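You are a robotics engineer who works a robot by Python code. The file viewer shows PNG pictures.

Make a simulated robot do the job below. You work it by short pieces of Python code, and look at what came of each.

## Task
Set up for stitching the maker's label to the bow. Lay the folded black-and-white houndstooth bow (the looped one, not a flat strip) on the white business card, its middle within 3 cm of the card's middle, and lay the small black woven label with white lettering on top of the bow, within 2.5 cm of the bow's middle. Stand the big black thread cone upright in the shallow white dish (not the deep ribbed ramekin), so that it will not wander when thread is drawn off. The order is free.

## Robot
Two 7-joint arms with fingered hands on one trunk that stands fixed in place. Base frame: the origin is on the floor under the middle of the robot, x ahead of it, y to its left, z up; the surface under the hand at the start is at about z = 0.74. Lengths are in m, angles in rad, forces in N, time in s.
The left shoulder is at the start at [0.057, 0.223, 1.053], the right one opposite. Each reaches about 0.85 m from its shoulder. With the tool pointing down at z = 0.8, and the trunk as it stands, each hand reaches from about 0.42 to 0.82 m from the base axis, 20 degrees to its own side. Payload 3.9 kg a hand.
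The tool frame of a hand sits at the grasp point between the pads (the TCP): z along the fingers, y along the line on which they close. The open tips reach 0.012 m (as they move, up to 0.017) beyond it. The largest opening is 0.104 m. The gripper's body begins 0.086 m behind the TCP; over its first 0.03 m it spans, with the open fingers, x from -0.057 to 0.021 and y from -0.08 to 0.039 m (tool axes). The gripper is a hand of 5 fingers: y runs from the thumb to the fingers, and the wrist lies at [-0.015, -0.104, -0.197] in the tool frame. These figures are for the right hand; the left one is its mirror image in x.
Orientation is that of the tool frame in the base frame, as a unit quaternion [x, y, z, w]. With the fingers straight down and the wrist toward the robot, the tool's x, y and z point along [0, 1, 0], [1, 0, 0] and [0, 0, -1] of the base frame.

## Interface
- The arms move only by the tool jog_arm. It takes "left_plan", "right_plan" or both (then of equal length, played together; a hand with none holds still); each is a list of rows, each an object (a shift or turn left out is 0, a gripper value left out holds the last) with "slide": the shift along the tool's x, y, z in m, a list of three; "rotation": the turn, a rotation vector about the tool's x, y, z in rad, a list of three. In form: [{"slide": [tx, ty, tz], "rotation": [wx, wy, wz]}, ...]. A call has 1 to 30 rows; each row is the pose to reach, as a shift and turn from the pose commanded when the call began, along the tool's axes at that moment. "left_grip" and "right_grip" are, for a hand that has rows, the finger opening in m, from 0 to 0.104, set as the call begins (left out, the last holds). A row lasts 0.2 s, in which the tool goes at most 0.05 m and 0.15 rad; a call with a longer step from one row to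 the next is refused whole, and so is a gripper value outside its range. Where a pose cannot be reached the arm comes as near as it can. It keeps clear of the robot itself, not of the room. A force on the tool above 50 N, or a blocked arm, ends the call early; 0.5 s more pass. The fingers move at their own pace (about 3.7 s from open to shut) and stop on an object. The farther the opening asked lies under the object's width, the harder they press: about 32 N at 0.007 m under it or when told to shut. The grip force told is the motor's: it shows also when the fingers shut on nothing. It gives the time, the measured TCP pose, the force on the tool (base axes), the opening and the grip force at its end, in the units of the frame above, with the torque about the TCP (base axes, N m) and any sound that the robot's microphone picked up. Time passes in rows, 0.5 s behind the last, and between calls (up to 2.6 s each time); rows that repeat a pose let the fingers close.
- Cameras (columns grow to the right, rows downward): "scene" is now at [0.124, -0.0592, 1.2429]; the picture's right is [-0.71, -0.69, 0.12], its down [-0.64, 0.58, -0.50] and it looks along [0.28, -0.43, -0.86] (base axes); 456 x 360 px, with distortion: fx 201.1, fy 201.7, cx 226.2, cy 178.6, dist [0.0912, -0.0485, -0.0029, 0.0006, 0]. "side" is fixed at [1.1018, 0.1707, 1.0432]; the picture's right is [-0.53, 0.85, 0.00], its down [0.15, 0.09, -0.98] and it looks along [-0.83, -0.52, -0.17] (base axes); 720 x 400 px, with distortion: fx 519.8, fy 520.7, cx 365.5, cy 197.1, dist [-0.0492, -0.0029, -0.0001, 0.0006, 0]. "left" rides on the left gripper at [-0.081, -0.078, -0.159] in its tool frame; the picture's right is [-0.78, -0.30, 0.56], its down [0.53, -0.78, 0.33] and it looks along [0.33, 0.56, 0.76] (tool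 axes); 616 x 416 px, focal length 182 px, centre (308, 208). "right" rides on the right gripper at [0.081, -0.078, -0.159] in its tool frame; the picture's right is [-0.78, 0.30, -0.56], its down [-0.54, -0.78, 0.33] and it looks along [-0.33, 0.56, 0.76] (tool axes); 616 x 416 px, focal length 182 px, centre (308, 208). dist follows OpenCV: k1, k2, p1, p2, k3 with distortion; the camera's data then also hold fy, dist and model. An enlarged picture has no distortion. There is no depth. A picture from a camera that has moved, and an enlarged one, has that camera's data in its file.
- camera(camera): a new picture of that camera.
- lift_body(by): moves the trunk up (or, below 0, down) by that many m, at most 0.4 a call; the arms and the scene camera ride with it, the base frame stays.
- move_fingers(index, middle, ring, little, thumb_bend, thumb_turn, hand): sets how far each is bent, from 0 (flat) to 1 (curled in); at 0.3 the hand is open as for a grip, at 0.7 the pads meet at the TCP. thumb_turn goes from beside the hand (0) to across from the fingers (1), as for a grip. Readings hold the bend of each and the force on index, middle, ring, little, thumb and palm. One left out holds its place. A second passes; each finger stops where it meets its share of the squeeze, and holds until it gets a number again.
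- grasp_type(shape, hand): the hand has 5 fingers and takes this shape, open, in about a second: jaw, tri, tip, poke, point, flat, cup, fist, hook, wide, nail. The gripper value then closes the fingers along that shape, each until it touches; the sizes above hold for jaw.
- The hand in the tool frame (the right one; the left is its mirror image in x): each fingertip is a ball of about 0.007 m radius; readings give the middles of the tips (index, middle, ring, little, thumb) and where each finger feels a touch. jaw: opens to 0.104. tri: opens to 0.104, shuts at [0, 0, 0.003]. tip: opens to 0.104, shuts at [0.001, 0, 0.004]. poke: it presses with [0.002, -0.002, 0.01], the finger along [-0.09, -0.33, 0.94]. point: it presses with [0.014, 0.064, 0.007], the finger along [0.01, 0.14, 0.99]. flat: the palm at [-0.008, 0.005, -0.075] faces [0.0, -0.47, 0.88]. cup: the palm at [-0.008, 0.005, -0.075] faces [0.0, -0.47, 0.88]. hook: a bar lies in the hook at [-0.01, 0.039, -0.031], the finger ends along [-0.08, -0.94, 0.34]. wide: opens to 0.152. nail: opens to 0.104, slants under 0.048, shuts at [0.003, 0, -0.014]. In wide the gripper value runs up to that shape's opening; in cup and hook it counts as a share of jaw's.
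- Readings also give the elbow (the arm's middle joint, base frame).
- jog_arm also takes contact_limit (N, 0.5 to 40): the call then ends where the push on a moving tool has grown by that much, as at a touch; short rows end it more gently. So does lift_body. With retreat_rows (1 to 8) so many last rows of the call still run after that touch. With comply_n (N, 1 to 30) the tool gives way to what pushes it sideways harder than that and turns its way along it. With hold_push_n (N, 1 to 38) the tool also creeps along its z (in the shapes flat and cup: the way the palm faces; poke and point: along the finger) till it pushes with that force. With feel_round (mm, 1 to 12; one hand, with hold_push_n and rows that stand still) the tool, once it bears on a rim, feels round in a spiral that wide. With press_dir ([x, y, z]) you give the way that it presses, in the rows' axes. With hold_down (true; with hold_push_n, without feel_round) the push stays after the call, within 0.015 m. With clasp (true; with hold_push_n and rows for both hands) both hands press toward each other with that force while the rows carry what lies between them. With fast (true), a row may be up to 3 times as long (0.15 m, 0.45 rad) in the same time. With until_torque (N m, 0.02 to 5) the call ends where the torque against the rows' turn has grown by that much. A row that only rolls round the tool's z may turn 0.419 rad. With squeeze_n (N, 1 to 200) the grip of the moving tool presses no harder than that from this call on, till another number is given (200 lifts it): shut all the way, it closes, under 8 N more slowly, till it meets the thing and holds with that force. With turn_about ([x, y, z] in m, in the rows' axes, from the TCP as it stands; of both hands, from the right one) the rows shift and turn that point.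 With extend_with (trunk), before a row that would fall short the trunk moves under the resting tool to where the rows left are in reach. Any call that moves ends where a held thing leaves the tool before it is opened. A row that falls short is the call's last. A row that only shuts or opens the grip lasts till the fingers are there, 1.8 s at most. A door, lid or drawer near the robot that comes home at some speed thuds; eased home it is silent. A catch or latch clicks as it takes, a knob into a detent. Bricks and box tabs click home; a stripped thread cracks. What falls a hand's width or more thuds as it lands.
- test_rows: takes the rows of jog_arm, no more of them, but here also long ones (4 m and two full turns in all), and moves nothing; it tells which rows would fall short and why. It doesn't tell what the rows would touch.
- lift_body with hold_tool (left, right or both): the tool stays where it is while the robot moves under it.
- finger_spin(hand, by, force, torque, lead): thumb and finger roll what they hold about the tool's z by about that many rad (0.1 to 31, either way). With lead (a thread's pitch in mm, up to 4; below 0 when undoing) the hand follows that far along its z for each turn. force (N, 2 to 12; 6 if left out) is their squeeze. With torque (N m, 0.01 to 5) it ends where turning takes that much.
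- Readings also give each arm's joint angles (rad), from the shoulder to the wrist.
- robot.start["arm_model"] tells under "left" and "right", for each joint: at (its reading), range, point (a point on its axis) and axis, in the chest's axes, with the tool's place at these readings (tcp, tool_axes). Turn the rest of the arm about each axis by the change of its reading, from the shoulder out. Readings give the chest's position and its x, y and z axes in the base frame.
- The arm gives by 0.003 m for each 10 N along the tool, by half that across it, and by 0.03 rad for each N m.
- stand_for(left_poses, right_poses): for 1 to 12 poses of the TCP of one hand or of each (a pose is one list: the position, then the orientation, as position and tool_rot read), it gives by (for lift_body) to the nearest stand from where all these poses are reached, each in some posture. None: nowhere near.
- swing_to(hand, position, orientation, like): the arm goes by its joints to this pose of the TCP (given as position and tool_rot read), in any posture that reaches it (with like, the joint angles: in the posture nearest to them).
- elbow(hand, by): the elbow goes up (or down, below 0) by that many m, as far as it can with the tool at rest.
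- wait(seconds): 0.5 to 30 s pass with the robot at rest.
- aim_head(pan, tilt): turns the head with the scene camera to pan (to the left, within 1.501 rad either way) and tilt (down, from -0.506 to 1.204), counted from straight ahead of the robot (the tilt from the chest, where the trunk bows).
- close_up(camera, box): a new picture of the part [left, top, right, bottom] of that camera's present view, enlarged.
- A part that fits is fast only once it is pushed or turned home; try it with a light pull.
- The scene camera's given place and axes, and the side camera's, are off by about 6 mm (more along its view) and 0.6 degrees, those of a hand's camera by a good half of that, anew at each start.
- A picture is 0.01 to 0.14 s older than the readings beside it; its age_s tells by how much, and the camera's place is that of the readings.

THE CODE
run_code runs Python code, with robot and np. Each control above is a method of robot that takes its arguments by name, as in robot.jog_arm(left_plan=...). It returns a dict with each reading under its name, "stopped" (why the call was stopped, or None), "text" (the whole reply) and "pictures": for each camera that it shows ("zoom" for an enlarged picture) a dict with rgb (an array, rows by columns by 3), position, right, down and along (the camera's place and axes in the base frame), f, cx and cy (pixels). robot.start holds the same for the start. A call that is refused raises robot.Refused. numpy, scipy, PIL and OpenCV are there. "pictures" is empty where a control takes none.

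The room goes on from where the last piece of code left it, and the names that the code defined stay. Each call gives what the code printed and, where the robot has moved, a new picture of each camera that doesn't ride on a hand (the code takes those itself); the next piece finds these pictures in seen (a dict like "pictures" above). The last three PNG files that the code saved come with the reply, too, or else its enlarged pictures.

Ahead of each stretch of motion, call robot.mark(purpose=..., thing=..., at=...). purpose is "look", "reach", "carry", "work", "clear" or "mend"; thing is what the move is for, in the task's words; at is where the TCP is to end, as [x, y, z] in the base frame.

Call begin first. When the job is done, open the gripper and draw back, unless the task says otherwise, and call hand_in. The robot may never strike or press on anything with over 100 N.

Request:
begin()

```text
The code runs in /workdir/runs/start0.
time_s: 0.0
left_position: [0.5, -0.0584, 1.0409]
left_tool_rot: [0.707, 0.707, 0.0, -0.002]
left_force: [-0.1, 0.1, 0.4]
left_wrist_torque: [-0.01, 0.02, -0.02]
left_finger_gap: 0.1041
left_finger_force: 0.0
left_shape: jaw
left_bend: [0.3, 0.3, 0.3, 0.3, 0.3, 0.97]
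left_finger forces: [0.0, 0.0, 0.0, 0.1, 0.0, 0.0]
left_fingertips: [[-0.0059, 0.058, 0.0034], [0.011, 0.0594, 0.0038], [0.0279, 0.0591, -0.0004], [0.0425, 0.0567, -0.0192], [-0.0002, -0.0597, 0.0014]]
left_joint angles: [1.798, 0.038, -1.031, 1.6, 0.935, -2.011, 1.251]
left_elbow: [0.3843, 0.218, 1.0834]
right_position: [0.3851, -0.459, 1.0414]
right_tool_rot: [0.708, 0.707, 0.0, -0.002]
right_force: [0.3, -0.6, -0.6]
right_wrist_torque: [0.01, 0.01, 0.0]
right_finger_gap: 0.1036
right_finger_force: 0.1
right_shape: jaw
right_bend: [0.3, 0.3, 0.3, 0.3, 0.3, 0.97]
right_finger forces: [0.0, 0.1, 0.0, 0.0, 0.0, 0.0]
right_fingertips: [[0.007, 0.058, 0.003], [-0.0111, 0.0585, 0.0037], [-0.0283, 0.0589, -0.0003], [-0.0435, 0.0566, -0.0187], [0.0002, -0.0589, 0.0021]]
right_joint angles: [0.265, 1.459, 0.67, 1.969, -1.611, 1.723, -2.812]
right_elbow: [0.0748, -0.5526, 1.0305]
trunk travel left (down, up): [-0.177, 0.214]
chest position: [0.0188, -0.0019, 1.0596]
chest axes: [[0.9864, 0.0006, -0.1643], [-0.0002, 1.0, 0.0024], [0.1643, -0.0024, 0.9864]]
head pan, tilt: [-0.808, 0.923]
at 0 s; pictures: scene, side
```

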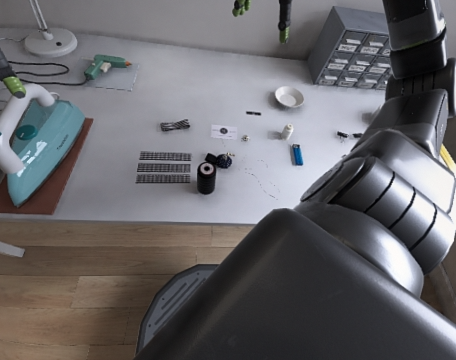

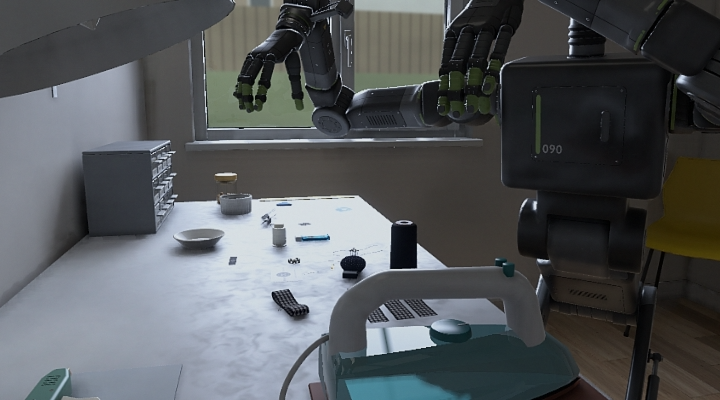

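```python
import json
from PIL import Image
print(robot.start.keys())
for k,p in robot.start['pictures'].items():
    print(k,{a:(b if a!='rgb' else b.shape) for a,b in p.items()})
print(robot.start['arm_model'])
z1=robot.close_up(camera='scene',box=[120,70,320,228])
z2=robot.close_up(camera='side',box=[160,170,460,337])
for z in (z1,z2):
    print(z['text'])
    print({a:(b if a!='rgb' else b.shape) for a,b in z['pictures']['zoom'].items()})
```

```text
dict_keys(['stopped', 'text', 'time_s', 'left_position', 'left_tool_rot', 'left_force', 'left_wrist_torque', 'left_finger_gap', 'left_finger_force', 'left_shape', 'left_bend', 'left_finger forces', 'left_fingertips', 'left_joint angles', 'left_elbow', 'right_position', 'right_tool_rot', 'right_force', 'right_wrist_torque', 'right_finger_gap', 'right_finger_force', 'right_shape', 'right_bend', 'right_finger forces', 'right_fingertips', 'right_joint angles', 'right_elbow', 'trunk travel left (down, up)', 'chest position', 'chest axes', 'head pan, tilt', 'pictures', 'arm_model'])
scene {'position': array([ 0.124 , -0.0592,  1.2429]), 'right': array([-0.7132, -0.6911,  0.1172]), 'down': array([-0.6427,  0.578 , -0.5029]), 'along': array([ 0.2798, -0.434 , -0.8564]), 'f': 201.1, 'cx': 226.2, 'cy': 178.6, 'fy': 201.7, 'dist': array([ 0.0912, -0.0485, -0.0029,  0.0006,  0.    ]), 'model': 'radial', 'age_s': 0.031, 'rgb': (360, 456, 3)}
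right {'position': array([ 0.3063, -0.378 ,  1.1997]), 'right': array([ 0.2969, -0.7765,  0.5558]), 'down': array([-0.7762, -0.5353, -0.3332]), 'along': array([ 0.5562, -0.3325, -0.7616]), 'f': 182.1, 'cx': 308.0, 'cy': 208.0, 'age_s': 0.027, 'rgb': (416, 616, 3)}
left {'position': array([ 0.4217, -0.1379,  1.2008]), 'right': array([-0.2959, -0.7761, -0.557 ]), 'down': array([-0.7789,  0.5336, -0.3295]), 'along': array([ 0.5529,  0.3364, -0.7623]), 'f': 182.1, 'cx': 308.0, 'cy': 208.0, 'age_s': 0.049, 'rgb': (416, 616, 3)}
side {'position': array([1.1018, 0.1707, 1.0432]), 'right': array([-0.5325,  0.8464,  0.    ]), 'down': array([ 0.1476,  0.0929, -0.9847]), 'along': array([-0.8334, -0.5244, -0.1744]), 'f': 519.8, 'cx': 365.5, 'cy': 197.1, 'fy': 520.7, 'dist': array([-0.0492, -0.0029, -0.0001,  0.0006,  0.    ]), 'model': 'radial', 'age_s': 0.04, 'rgb': (400, 720, 3)}
{'left': {'at': [1.79682, 0.0377, -1.03184, 1.60064, 0.93497, -2.01114, 1.25227], 'range': [[-1.15192, 2.96706], [-0.40143, 2.56563], [-2.56563, 2.56563], [0.03491, 2.51327], [-2.86234, 2.86234], [-2.00713, 2.00713], [-3.00197, 3.00197]], 'point': [[0.0386, 0.1561, 0.0001], [0.0386, 0.2256, -0.0001], [0.1343, 0.2293, 0.022], [0.3559, 0.2209, 0.0839], [0.3643, 0.1382, 0.1373], [0.341, -0.0381, 0.2406], [0.3808, -0.0382, 0.2027]], 'axis': [[-0.0004, -1.0, 0.0024], [-0.2254, 0.0024, 0.9743], [-0.9736, -0.0379, -0.2251], [0.2121, -0.5149, -0.8306], [0.1134, 0.8571, -0.5024], [-0.655, -0.3157, -0.6865], [-0.7242, 0.0029, 0.6896]], 'slides': [False, False, False, False, False, False, False], 'tcp': [0.4763, -0.0538, 0.0631], 'tool_axes': [[0.0002, 1.0, -0.0039], [0.9866, 0.0004, 0.1633], [0.1633, -0.0039, -0.9866]]}, 'right': {'at': [0.26581, 1.45944, 0.67056, 1.96925, -1.61164, 1.72229, -2.81138], 'range': [[-1.15192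, 2.96706], [-0.40143, 2.56563], [-2.56563, 2.56563], [0.03491, 2.51327], [-2.86234, 2.86234], [-2.00713, 2.00713], [-3.00197, 3.00197]], 'point': [[0.0385, -0.151, 0.0008], [0.0385, -0.2205, 0.001], [0.0413, -0.3182, -0.0093], [0.0598, -0.5475, -0.0173], [0.1167, -0.535, 0.0625], [0.2267, -0.4685, 0.223], [0.2666, -0.4687, 0.1851]], 'axis': [[-0.0004, -1.0, 0.0024], [-0.9645, -0.0002, -0.2639], [0.0289, -0.9941, -0.1047], [-0.805, -0.0853, 0.5872], [0.535, 0.3236, 0.7804], [-0.2234, 0.9451, -0.2387], [0.7247, -0.0027, -0.689]], 'slides': [False, False, False, False, False, False, False], 'tcp': [0.3621, -0.4542, 0.0455], 'tool_axes': [[0.0, 1.0, -0.0039], [0.9864, 0.0007, 0.1641], [0.1641, -0.0038, -0.9864]]}}
2.33 times; it has an f, cx and cy of its own
{'position': array([ 0.124 , -0.0592,  1.2429]), 'right': array([-0.7132, -0.6911,  0.1172]), 'down': array([-0.6427,  0.578 , -0.5029]), 'along': array([ 0.2798, -0.434 , -0.8564]), 'f': 467.7, 'cx': 241.9, 'cy': 245.2, 'age_s': 0.031, 'rgb': (360, 456, 3)}
2.36 times; it has an f, cx and cy of its own
{'position': array([1.1018, 0.1707, 1.0432]), 'right': array([-0.5325,  0.8464,  0.    ]), 'down': array([ 0.1476,  0.0929, -0.9847]), 'along': array([-0.8334, -0.5244, -0.1744]), 'f': 1228.3, 'cx': 493.7, 'cy': 64.3, 'age_s': 0.04, 'rgb': (399, 720, 3)}
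at 0 s; pictures: 002_zoom.png, 003_zoom.png
```

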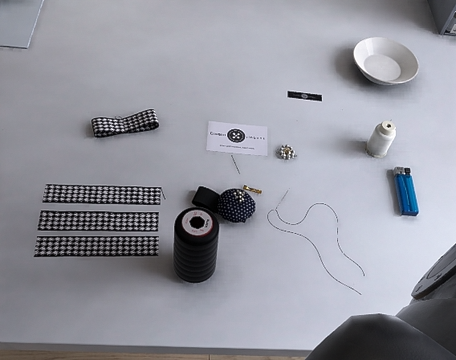

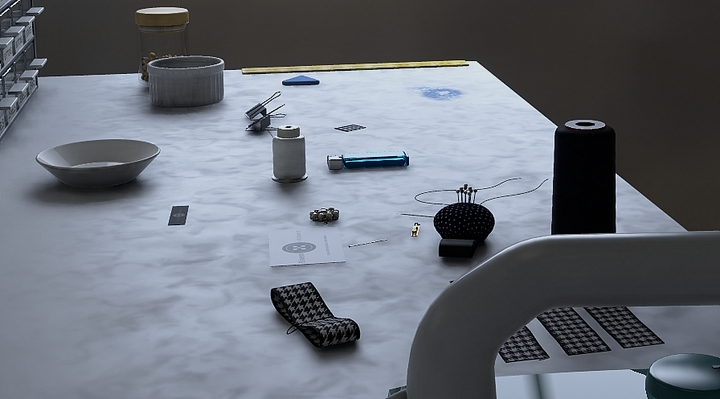

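```python
import cv2
from scipy.spatial.transform import Rotation as Rot
def ray(p,u,v):
    if 'dist' in p:
        K=np.array([[p['f'],0,p['cx']],[0,p.get('fy',p['f']),p['cy']],[0,0,1]])
        x,y=cv2.undistortPoints(np.array([[[u,v]]],float),K,np.array(p['dist'],float))[0,0]
    else:
        x=(u-p['cx'])/p['f'];y=(v-p['cy'])/p.get('fy',p['f'])
    d=x*np.array(p['right'])+y*np.array(p['down'])+np.array(p['along'])
    return np.array(p['position']),d/np.linalg.norm(d)
def onz(p,u,v,z=0.74):
    o,d=ray(p,u,v); return o+d*(z-o[2])/d[2]
def proj(p,X):
    d=np.array(X)-p['position']; c=np.array([d@p['right'],d@p['down'],d@p['along']])
    if 'dist' in p:
        K=np.array([[p['f'],0,p['cx']],[0,p.get('fy',p['f']),p['cy']],[0,0,1]])
        return cv2.projectPoints(c[None],np.zeros(3),np.zeros(3),K,np.array(p['dist'],float))[0][0,0]
    return np.array([p['cx']+p['f']*c[0]/c[2],p['cy']+p['f']*c[1]/c[2]])
def tri(*obs):
    A=np.zeros((3,3));b=np.zeros(3);R=[]
    for p,u,v in obs:
        o,d=ray(p,u,v);M=np.eye(3)-np.outer(d,d);A+=M;b+=M@o;R.append((o,M))
    X=np.linalg.solve(A,b)
    return X,[float(np.linalg.norm(M@(X-o))) for o,M in R]
def save(p,name,s=1):
    im=Image.fromarray(np.asarray(p['rgb']).astype(np.uint8))
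    if s!=1: im=im.resize((int(im.width*s),int(im.height*s)),Image.LANCZOS)
    im.save(name)
def zoom(cam,box):
    return robot.close_up(camera=cam,box=box)['pictures']['zoom']
np.set_printoptions(precision=4,suppress=True)
S=robot.start['pictures']
save(S['left'],'l.png',1.5);save(S['right'],'r.png',1.5)
```

```text
at 0 s; pictures: l.png, r.png
```

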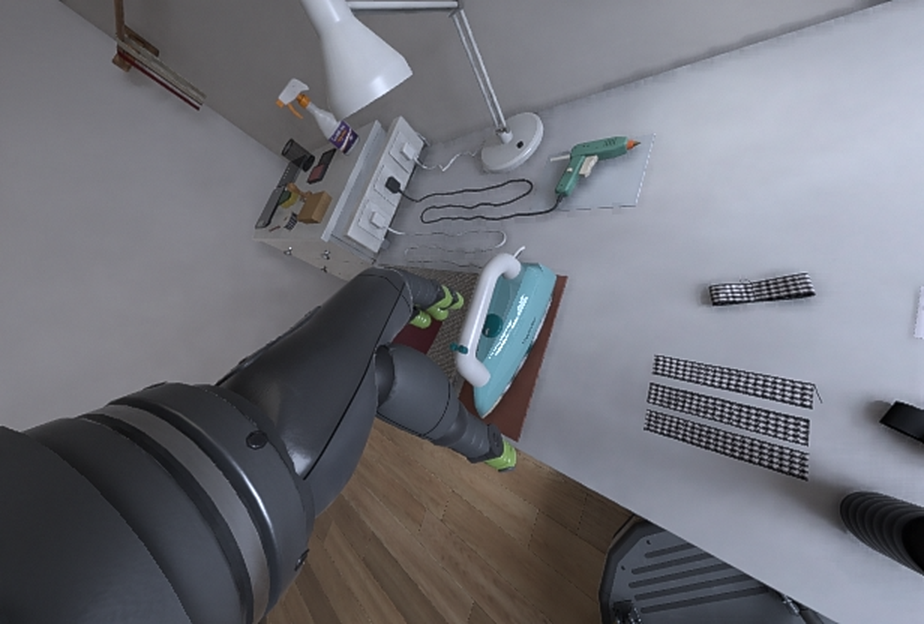

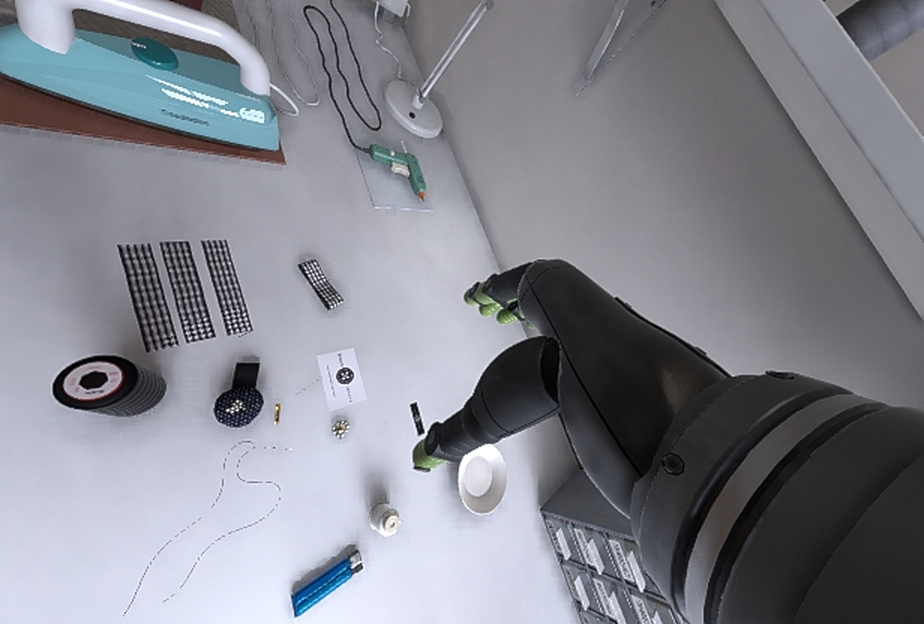

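```python
zb1=zoom('scene',[145,101,205,149]); zb2=zoom('side',[240,275,340,331]); zb3=zoom('left',[460,158,560,226])
for i,z in enumerate((zb1,zb2,zb3)):
    print(z['rgb'].shape,z['f'],z['cx'],z['cy']); save(z,f'b{i}.png',1.5)
```

```text
(360, 456, 3) 1534.8 613.1 581.0
(399, 720, 3) 3651.8 893.6 -546.9
(416, 616, 3) 1114.2 -927.8 305.9
at 0 s; pictures: b0.png, b1.png, b2.png
```

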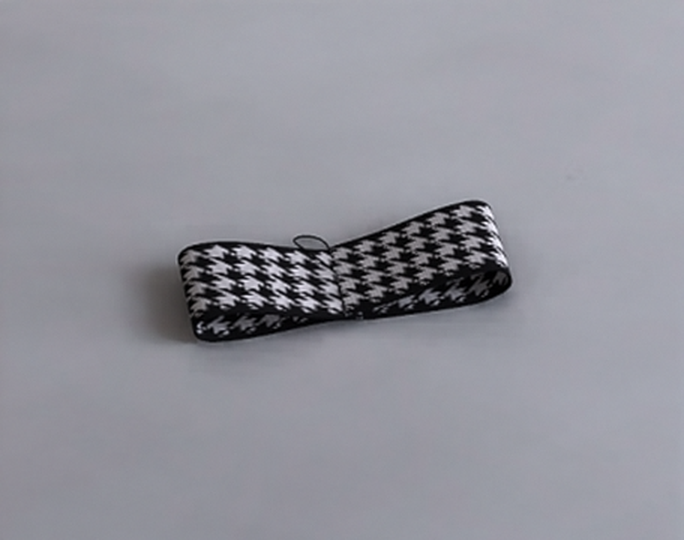

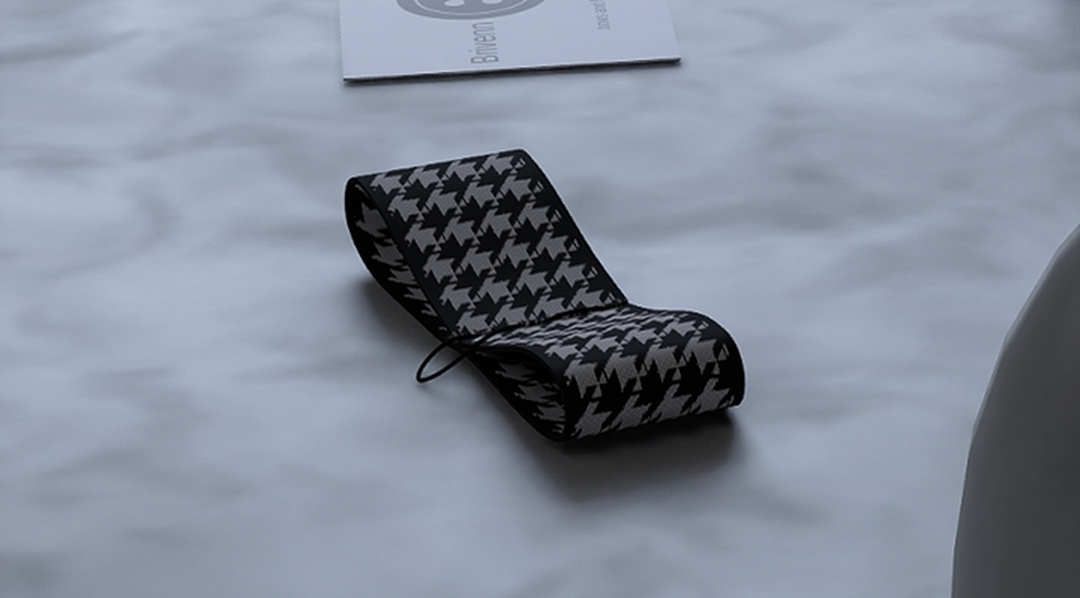

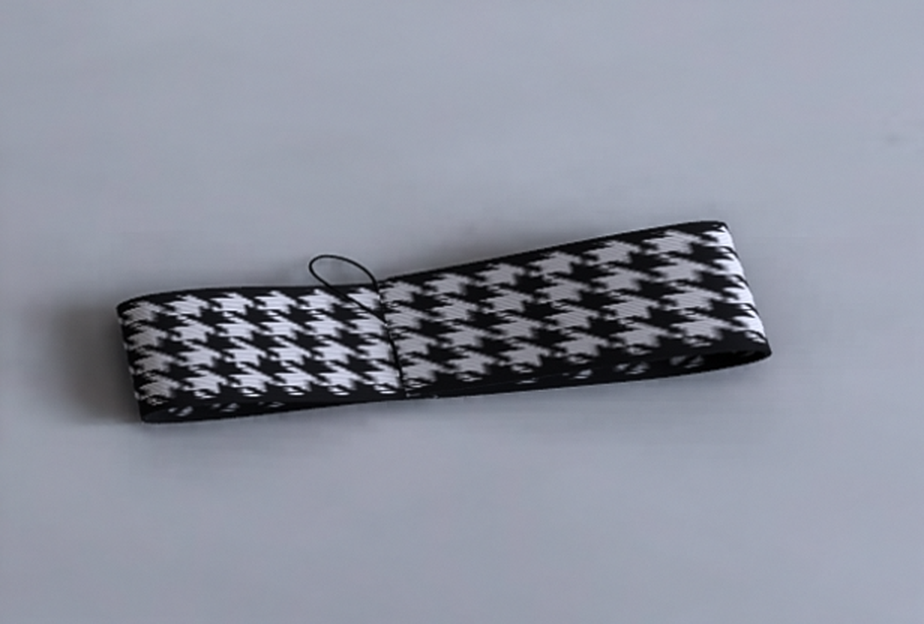

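```python
zl1=zoom('scene',[205,97,269,148]); zl2=zoom('side',[210,240,330,307]); zl3=zoom('right',[200,225,300,293])
for i,z in enumerate((zl1,zl2,zl3)):
    print(z['rgb'].shape,z['f'],z['cx'],z['cy']); save(z,f'b{i}.png',2)
```

```text
(360, 456, 3) 1441.9 151.5 575.0
(399, 720, 3) 3065.5 926.7 -253.1
(416, 616, 3) 1114.2 662.8 -104.0
at 0 s; pictures: b0.png, b1.png, b2.png
```

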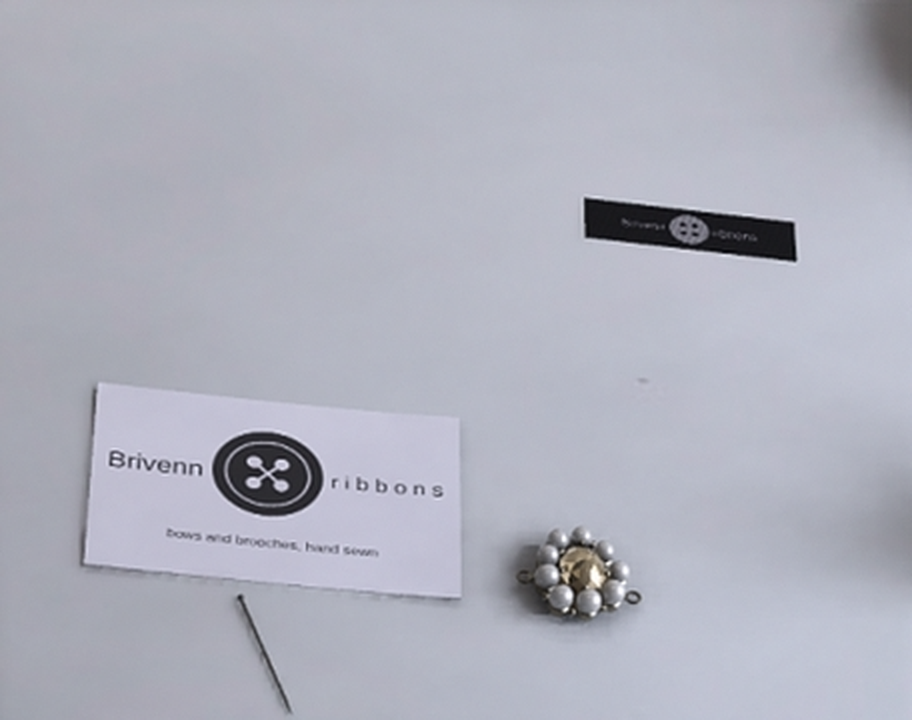

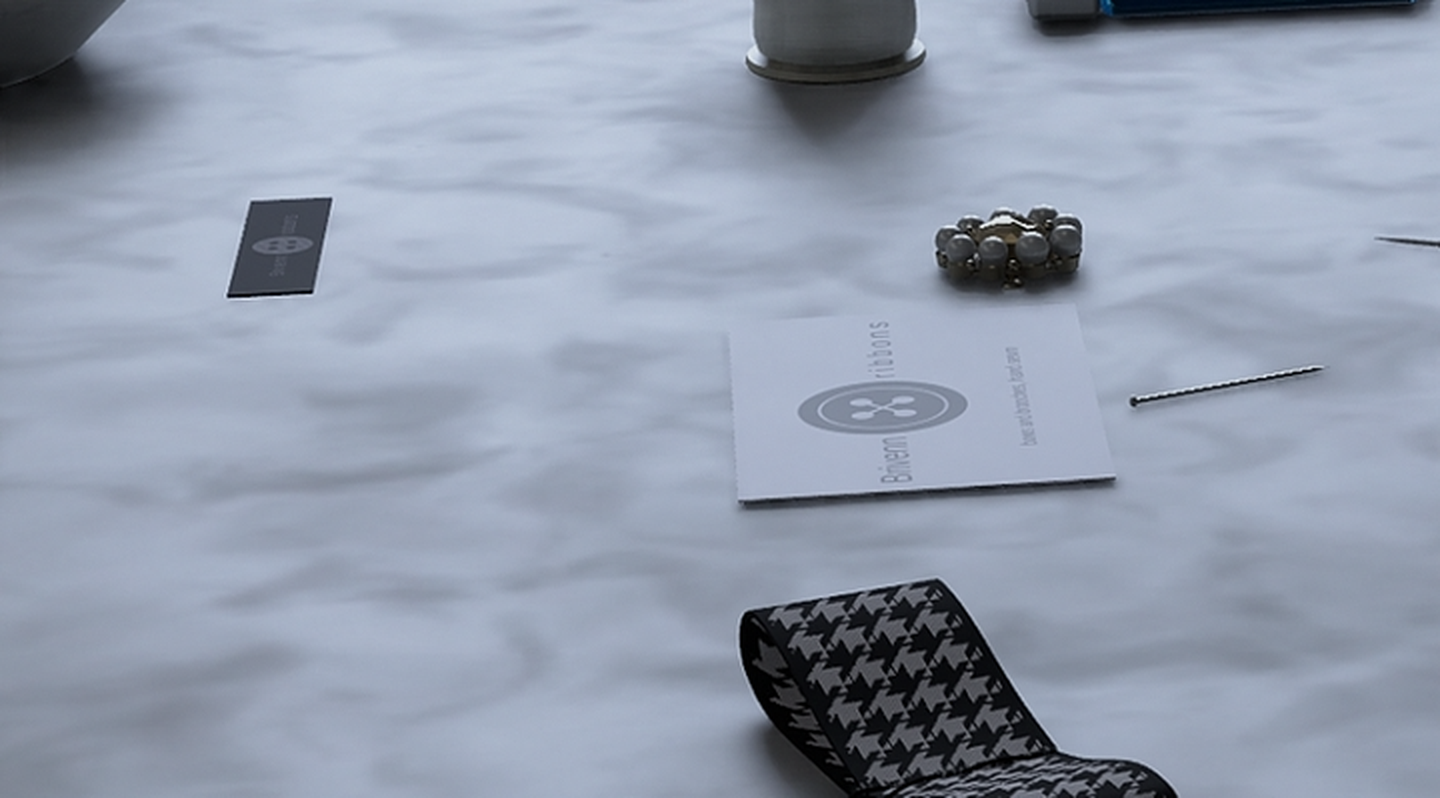

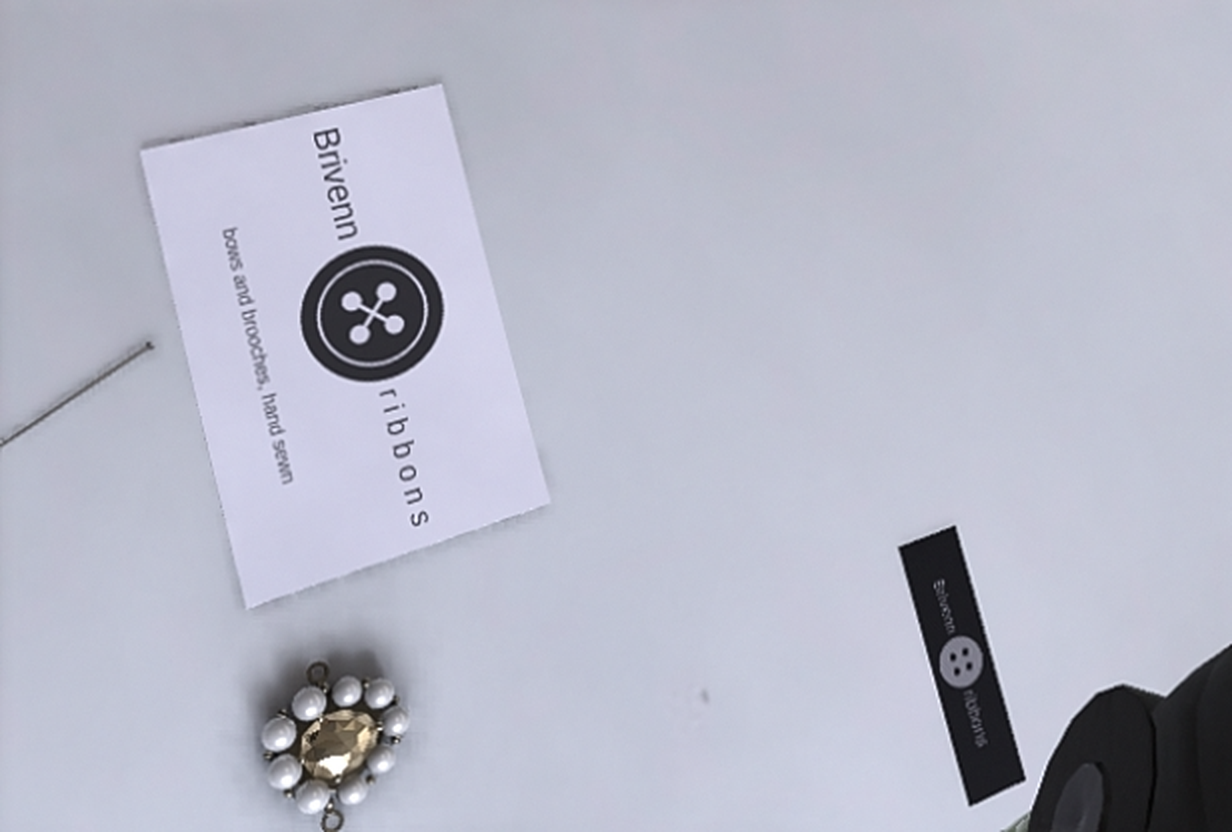

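```python
pts={
'card_TL':[(zl1,98,383),(zl2,739,499),(zl3,442,84)],
'card_TR':[(zl1,460,418),(zl2,728,320),(zl3,550,502)],
'card_BR':[(zl1,461,597),(zl2,1076,303),(zl3,247,608)],
'card_BL':[(zl1,84,564),(zl2,1115,476),(zl3,141,150)],
'lab_TL':[(zl1,584,197),(zl2,227,294),(zl3,955,525)],
'lab_TR':[(zl1,795,222),(zl2,250,200),(zl3,1026,779)],
'lab_BR':[(zl1,797,262),(zl2,332,197),(zl3,970,806)],
'lab_BL':[(zl1,584,237),(zl2,313,291),(zl3,898,547)],
}
for k,o in pts.items():
    o=[(p,u/2,v/2) for p,u,v in o]
    X,e=tri(*o); print(k,X,np.round(e,4),[onz(*a)[:2] for a in o])
zc1=zoom('scene',[175,145,245,200]); zc2=zoom('side',[330,205,460,278]); zc3=zoom('right',[20,205,190,320])
for i,z in enumerate((zc1,zc2,zc3)):
    print(z['rgb'].shape,z['f'],z['cx'],z['cy']); save(z,f'b{i}.png',2)
```

```text
card_TL [ 0.4613 -0.423   0.7436] [0.0048 0.0024 0.0056] [array([ 0.469 , -0.4297]), array([ 0.4586, -0.4279]), array([ 0.4572, -0.4205])]
card_TR [ 0.399  -0.4816  0.744 ] [0.0044 0.0027 0.0055] [array([ 0.4053, -0.4897]), array([ 0.3951, -0.4881]), array([ 0.3953, -0.4788])]
card_BR [ 0.3613 -0.4414  0.7437] [0.0041 0.0026 0.0052] [array([ 0.3669, -0.4481]), array([ 0.3583, -0.4464]), array([ 0.3575, -0.4389])]
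card_BL [ 0.4236 -0.3829  0.7433] [0.0041 0.0025 0.0053] [array([ 0.4302, -0.388 ]), array([ 0.4212, -0.3875]), array([ 0.4196, -0.3804])]
lab_TL [ 0.4302 -0.5621  0.7433] [0.0054 0.0025 0.0058] [array([ 0.4372, -0.5721]), array([ 0.4283, -0.5668]), array([ 0.4263, -0.559 ])]
lab_TR [ 0.3903 -0.5987  0.7432] [0.0052 0.0026 0.0057] [array([ 0.3961, -0.6093]), array([ 0.3885, -0.6036]), array([ 0.3869, -0.5953])]
lab_BR [ 0.3811 -0.5887  0.7428] [0.0048 0.0025 0.0054] [array([ 0.3864, -0.5982]), array([ 0.3797, -0.593 ]), array([ 0.3777, -0.5855])]
lab_BL [ 0.421  -0.552   0.7429] [0.0051 0.0025 0.0057] [array([ 0.4274, -0.5611]), array([ 0.4197, -0.5561]), array([ 0.417, -0.549])]
(360, 456, 3) 1315.2 333.2 219.2
(399, 720, 3) 2832.7 198.5 -42.9
(416, 616, 3) 658.8 1042.3 10.9
at 0 s; pictures: b0.png, b1.png, b2.png
```

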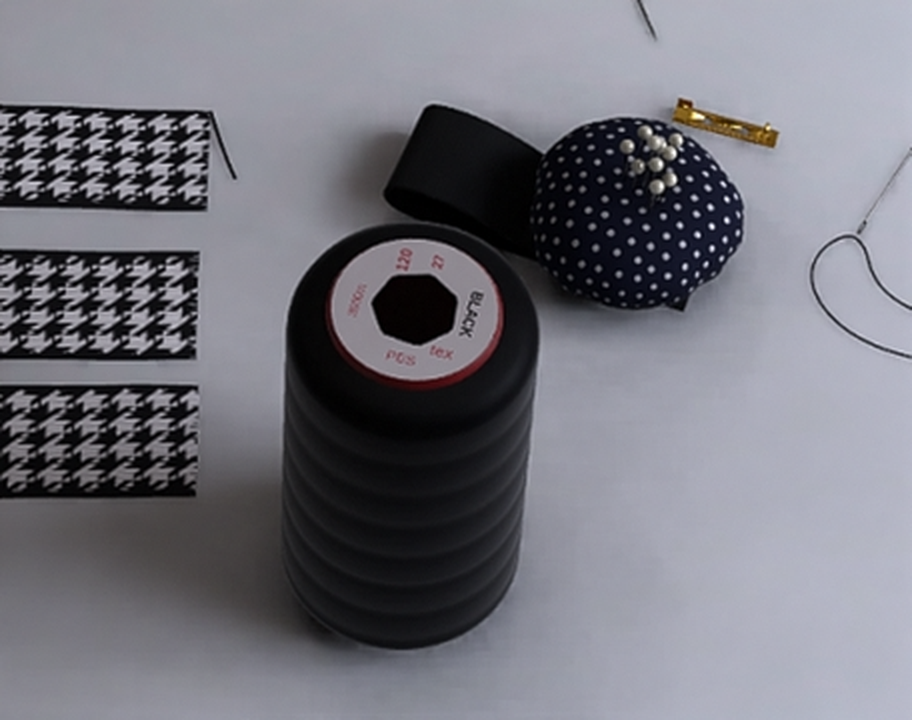

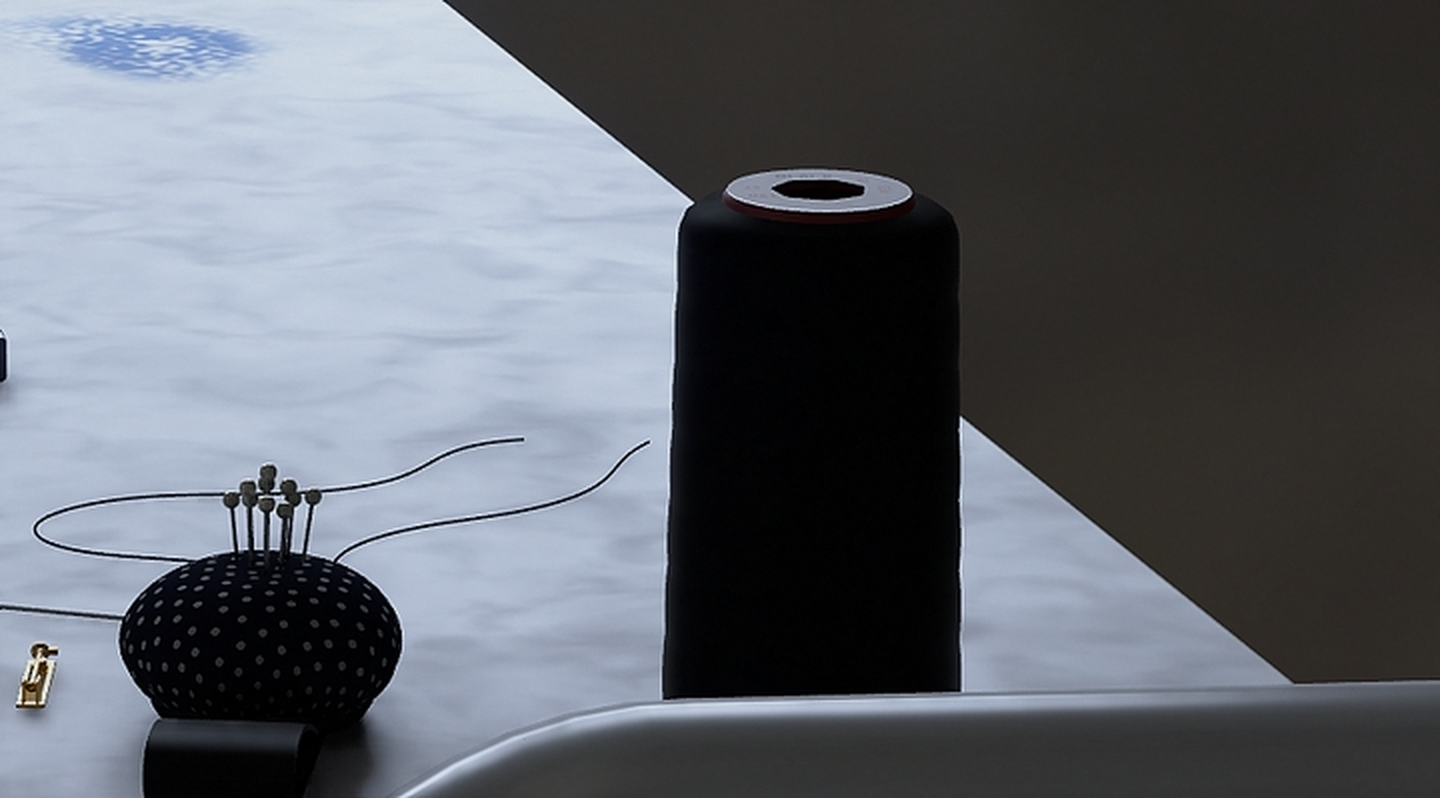

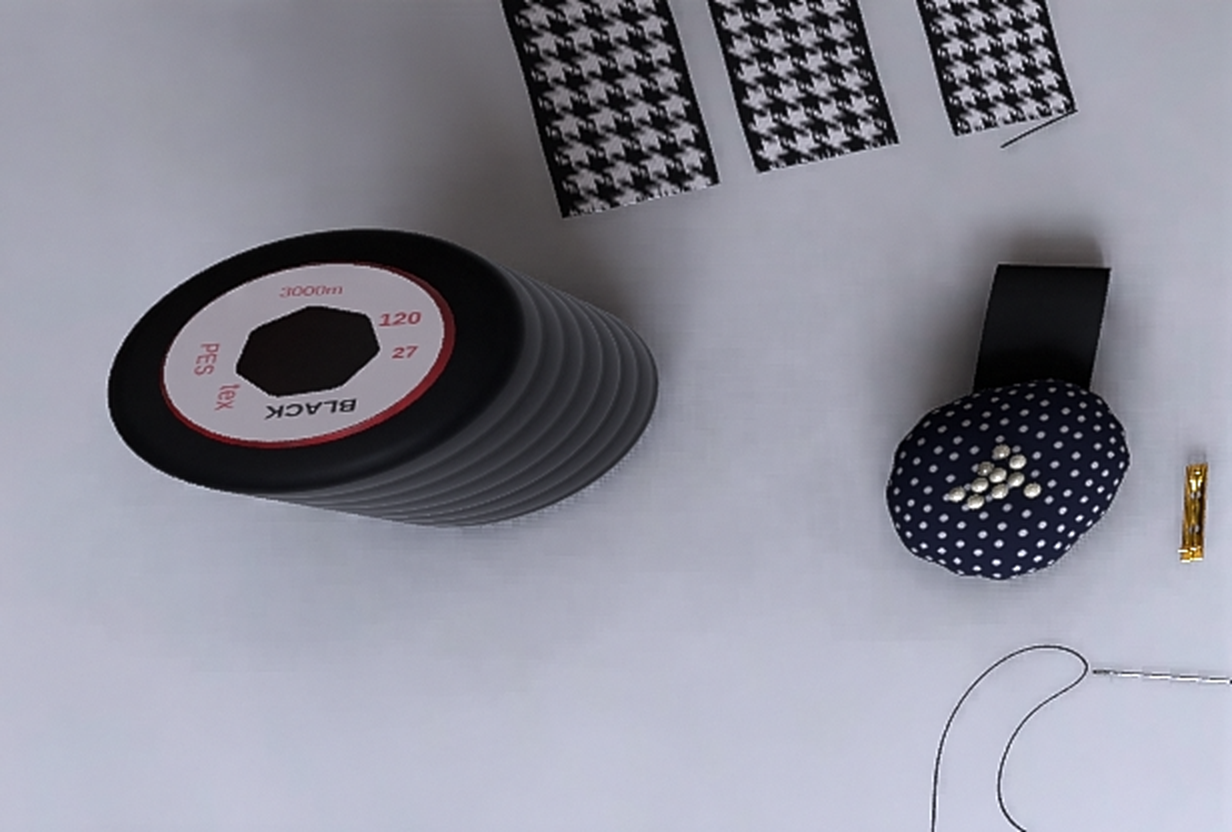

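```python
print('cone top',tri((zc1,415/2,310/2),(zc2,818/2,190/2),(zc3,308/2,351/2)))
zd1=zoom('scene',[255,70,325,125]); zd2=zoom('side',[140,205,260,272]); zd3=zoom('right',[265,280,380,358])
for i,z in enumerate((zd1,zd2,zd3)):
    print(z['rgb'].shape,z['f'],z['cx'],z['cy']); save(z,f'b{i}.png',2)
```

```text
cone top (array([ 0.302 , -0.2486,  0.8399]), [0.0030611447545471258, 0.0030047361476786883, 0.0046135779359084755])
(360, 456, 3) 1341.6 -186.9 704.7
(399, 720, 3) 3058.9 1342.3 -46.7
(416, 616, 3) 971.3 230.7 -384.0
at 0 s; pictures: b0.png, b1.png, b2.png
```

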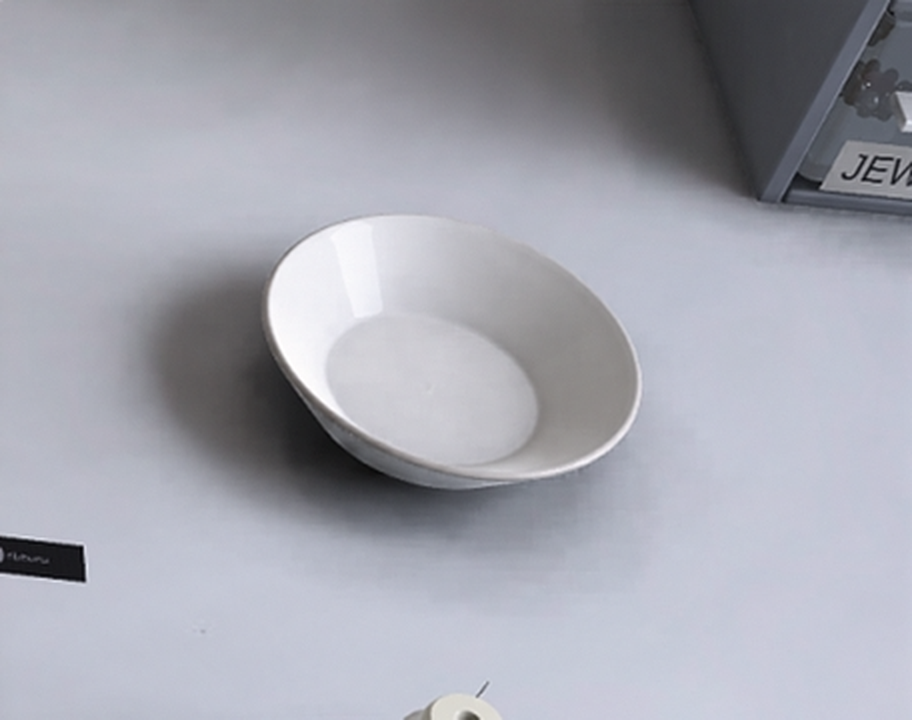

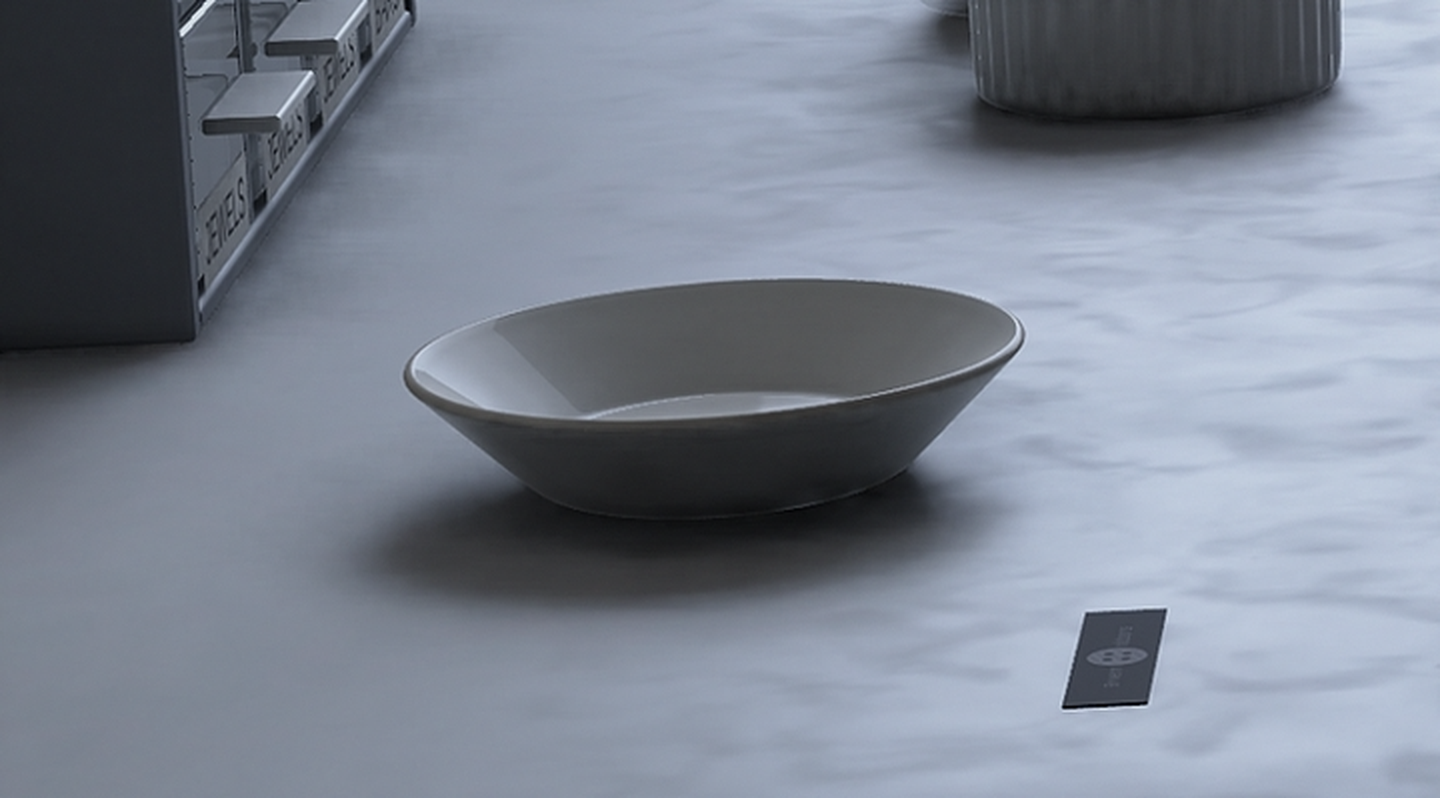

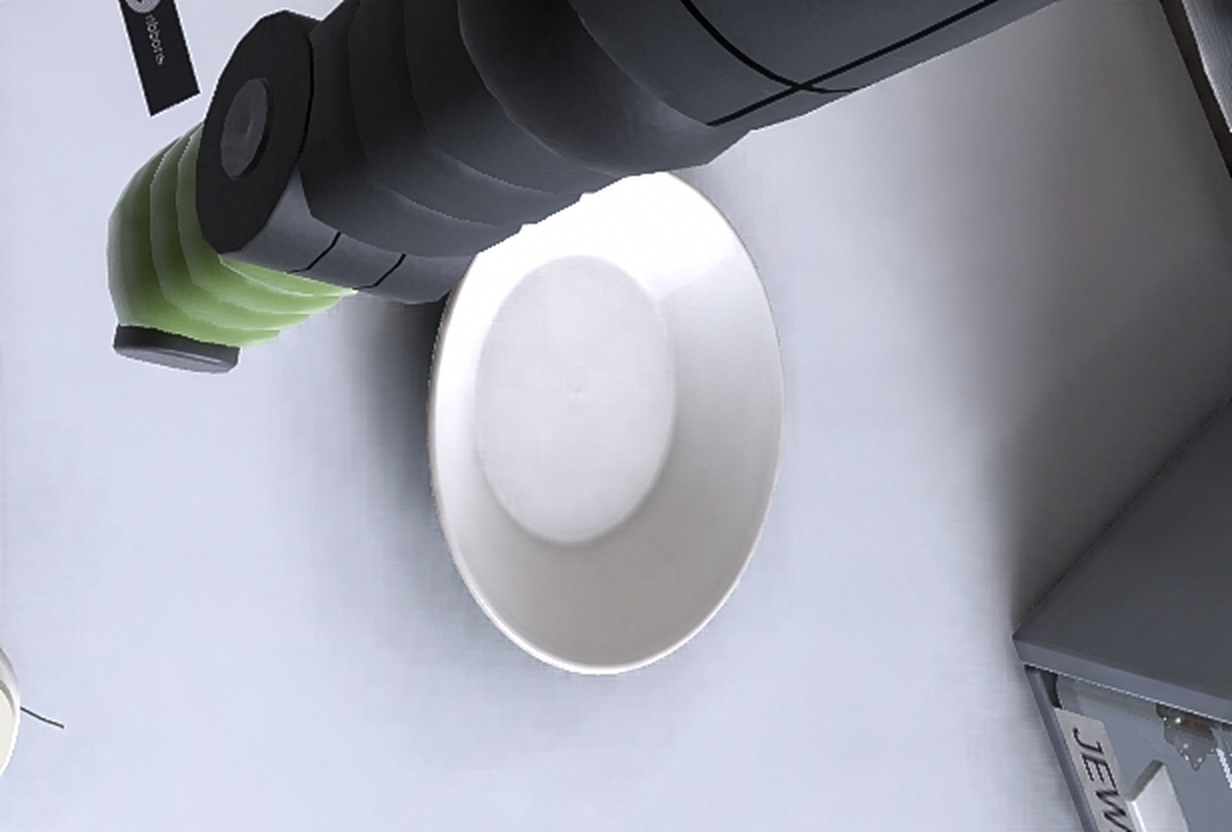

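```python
zs1=zoom('scene',[125,112,225,191]); zs3=zoom('right',[65,145,245,266]); zs4=zoom('left',[400,175,616,325])
for i,z in enumerate((zs1,zs3,zs4)):
    print(z['rgb'].shape,z['f'],z['cx'],z['cy']); save(z,f'b{i}.png',2)
```

```text
(360, 456, 3) 927.7 459.8 302.6
(416, 616, 3) 623.3 831.6 216.6
(416, 616, 3) 505.1 -238.2 91.5
at 0 s; pictures: b0.png, b1.png, b2.png
```

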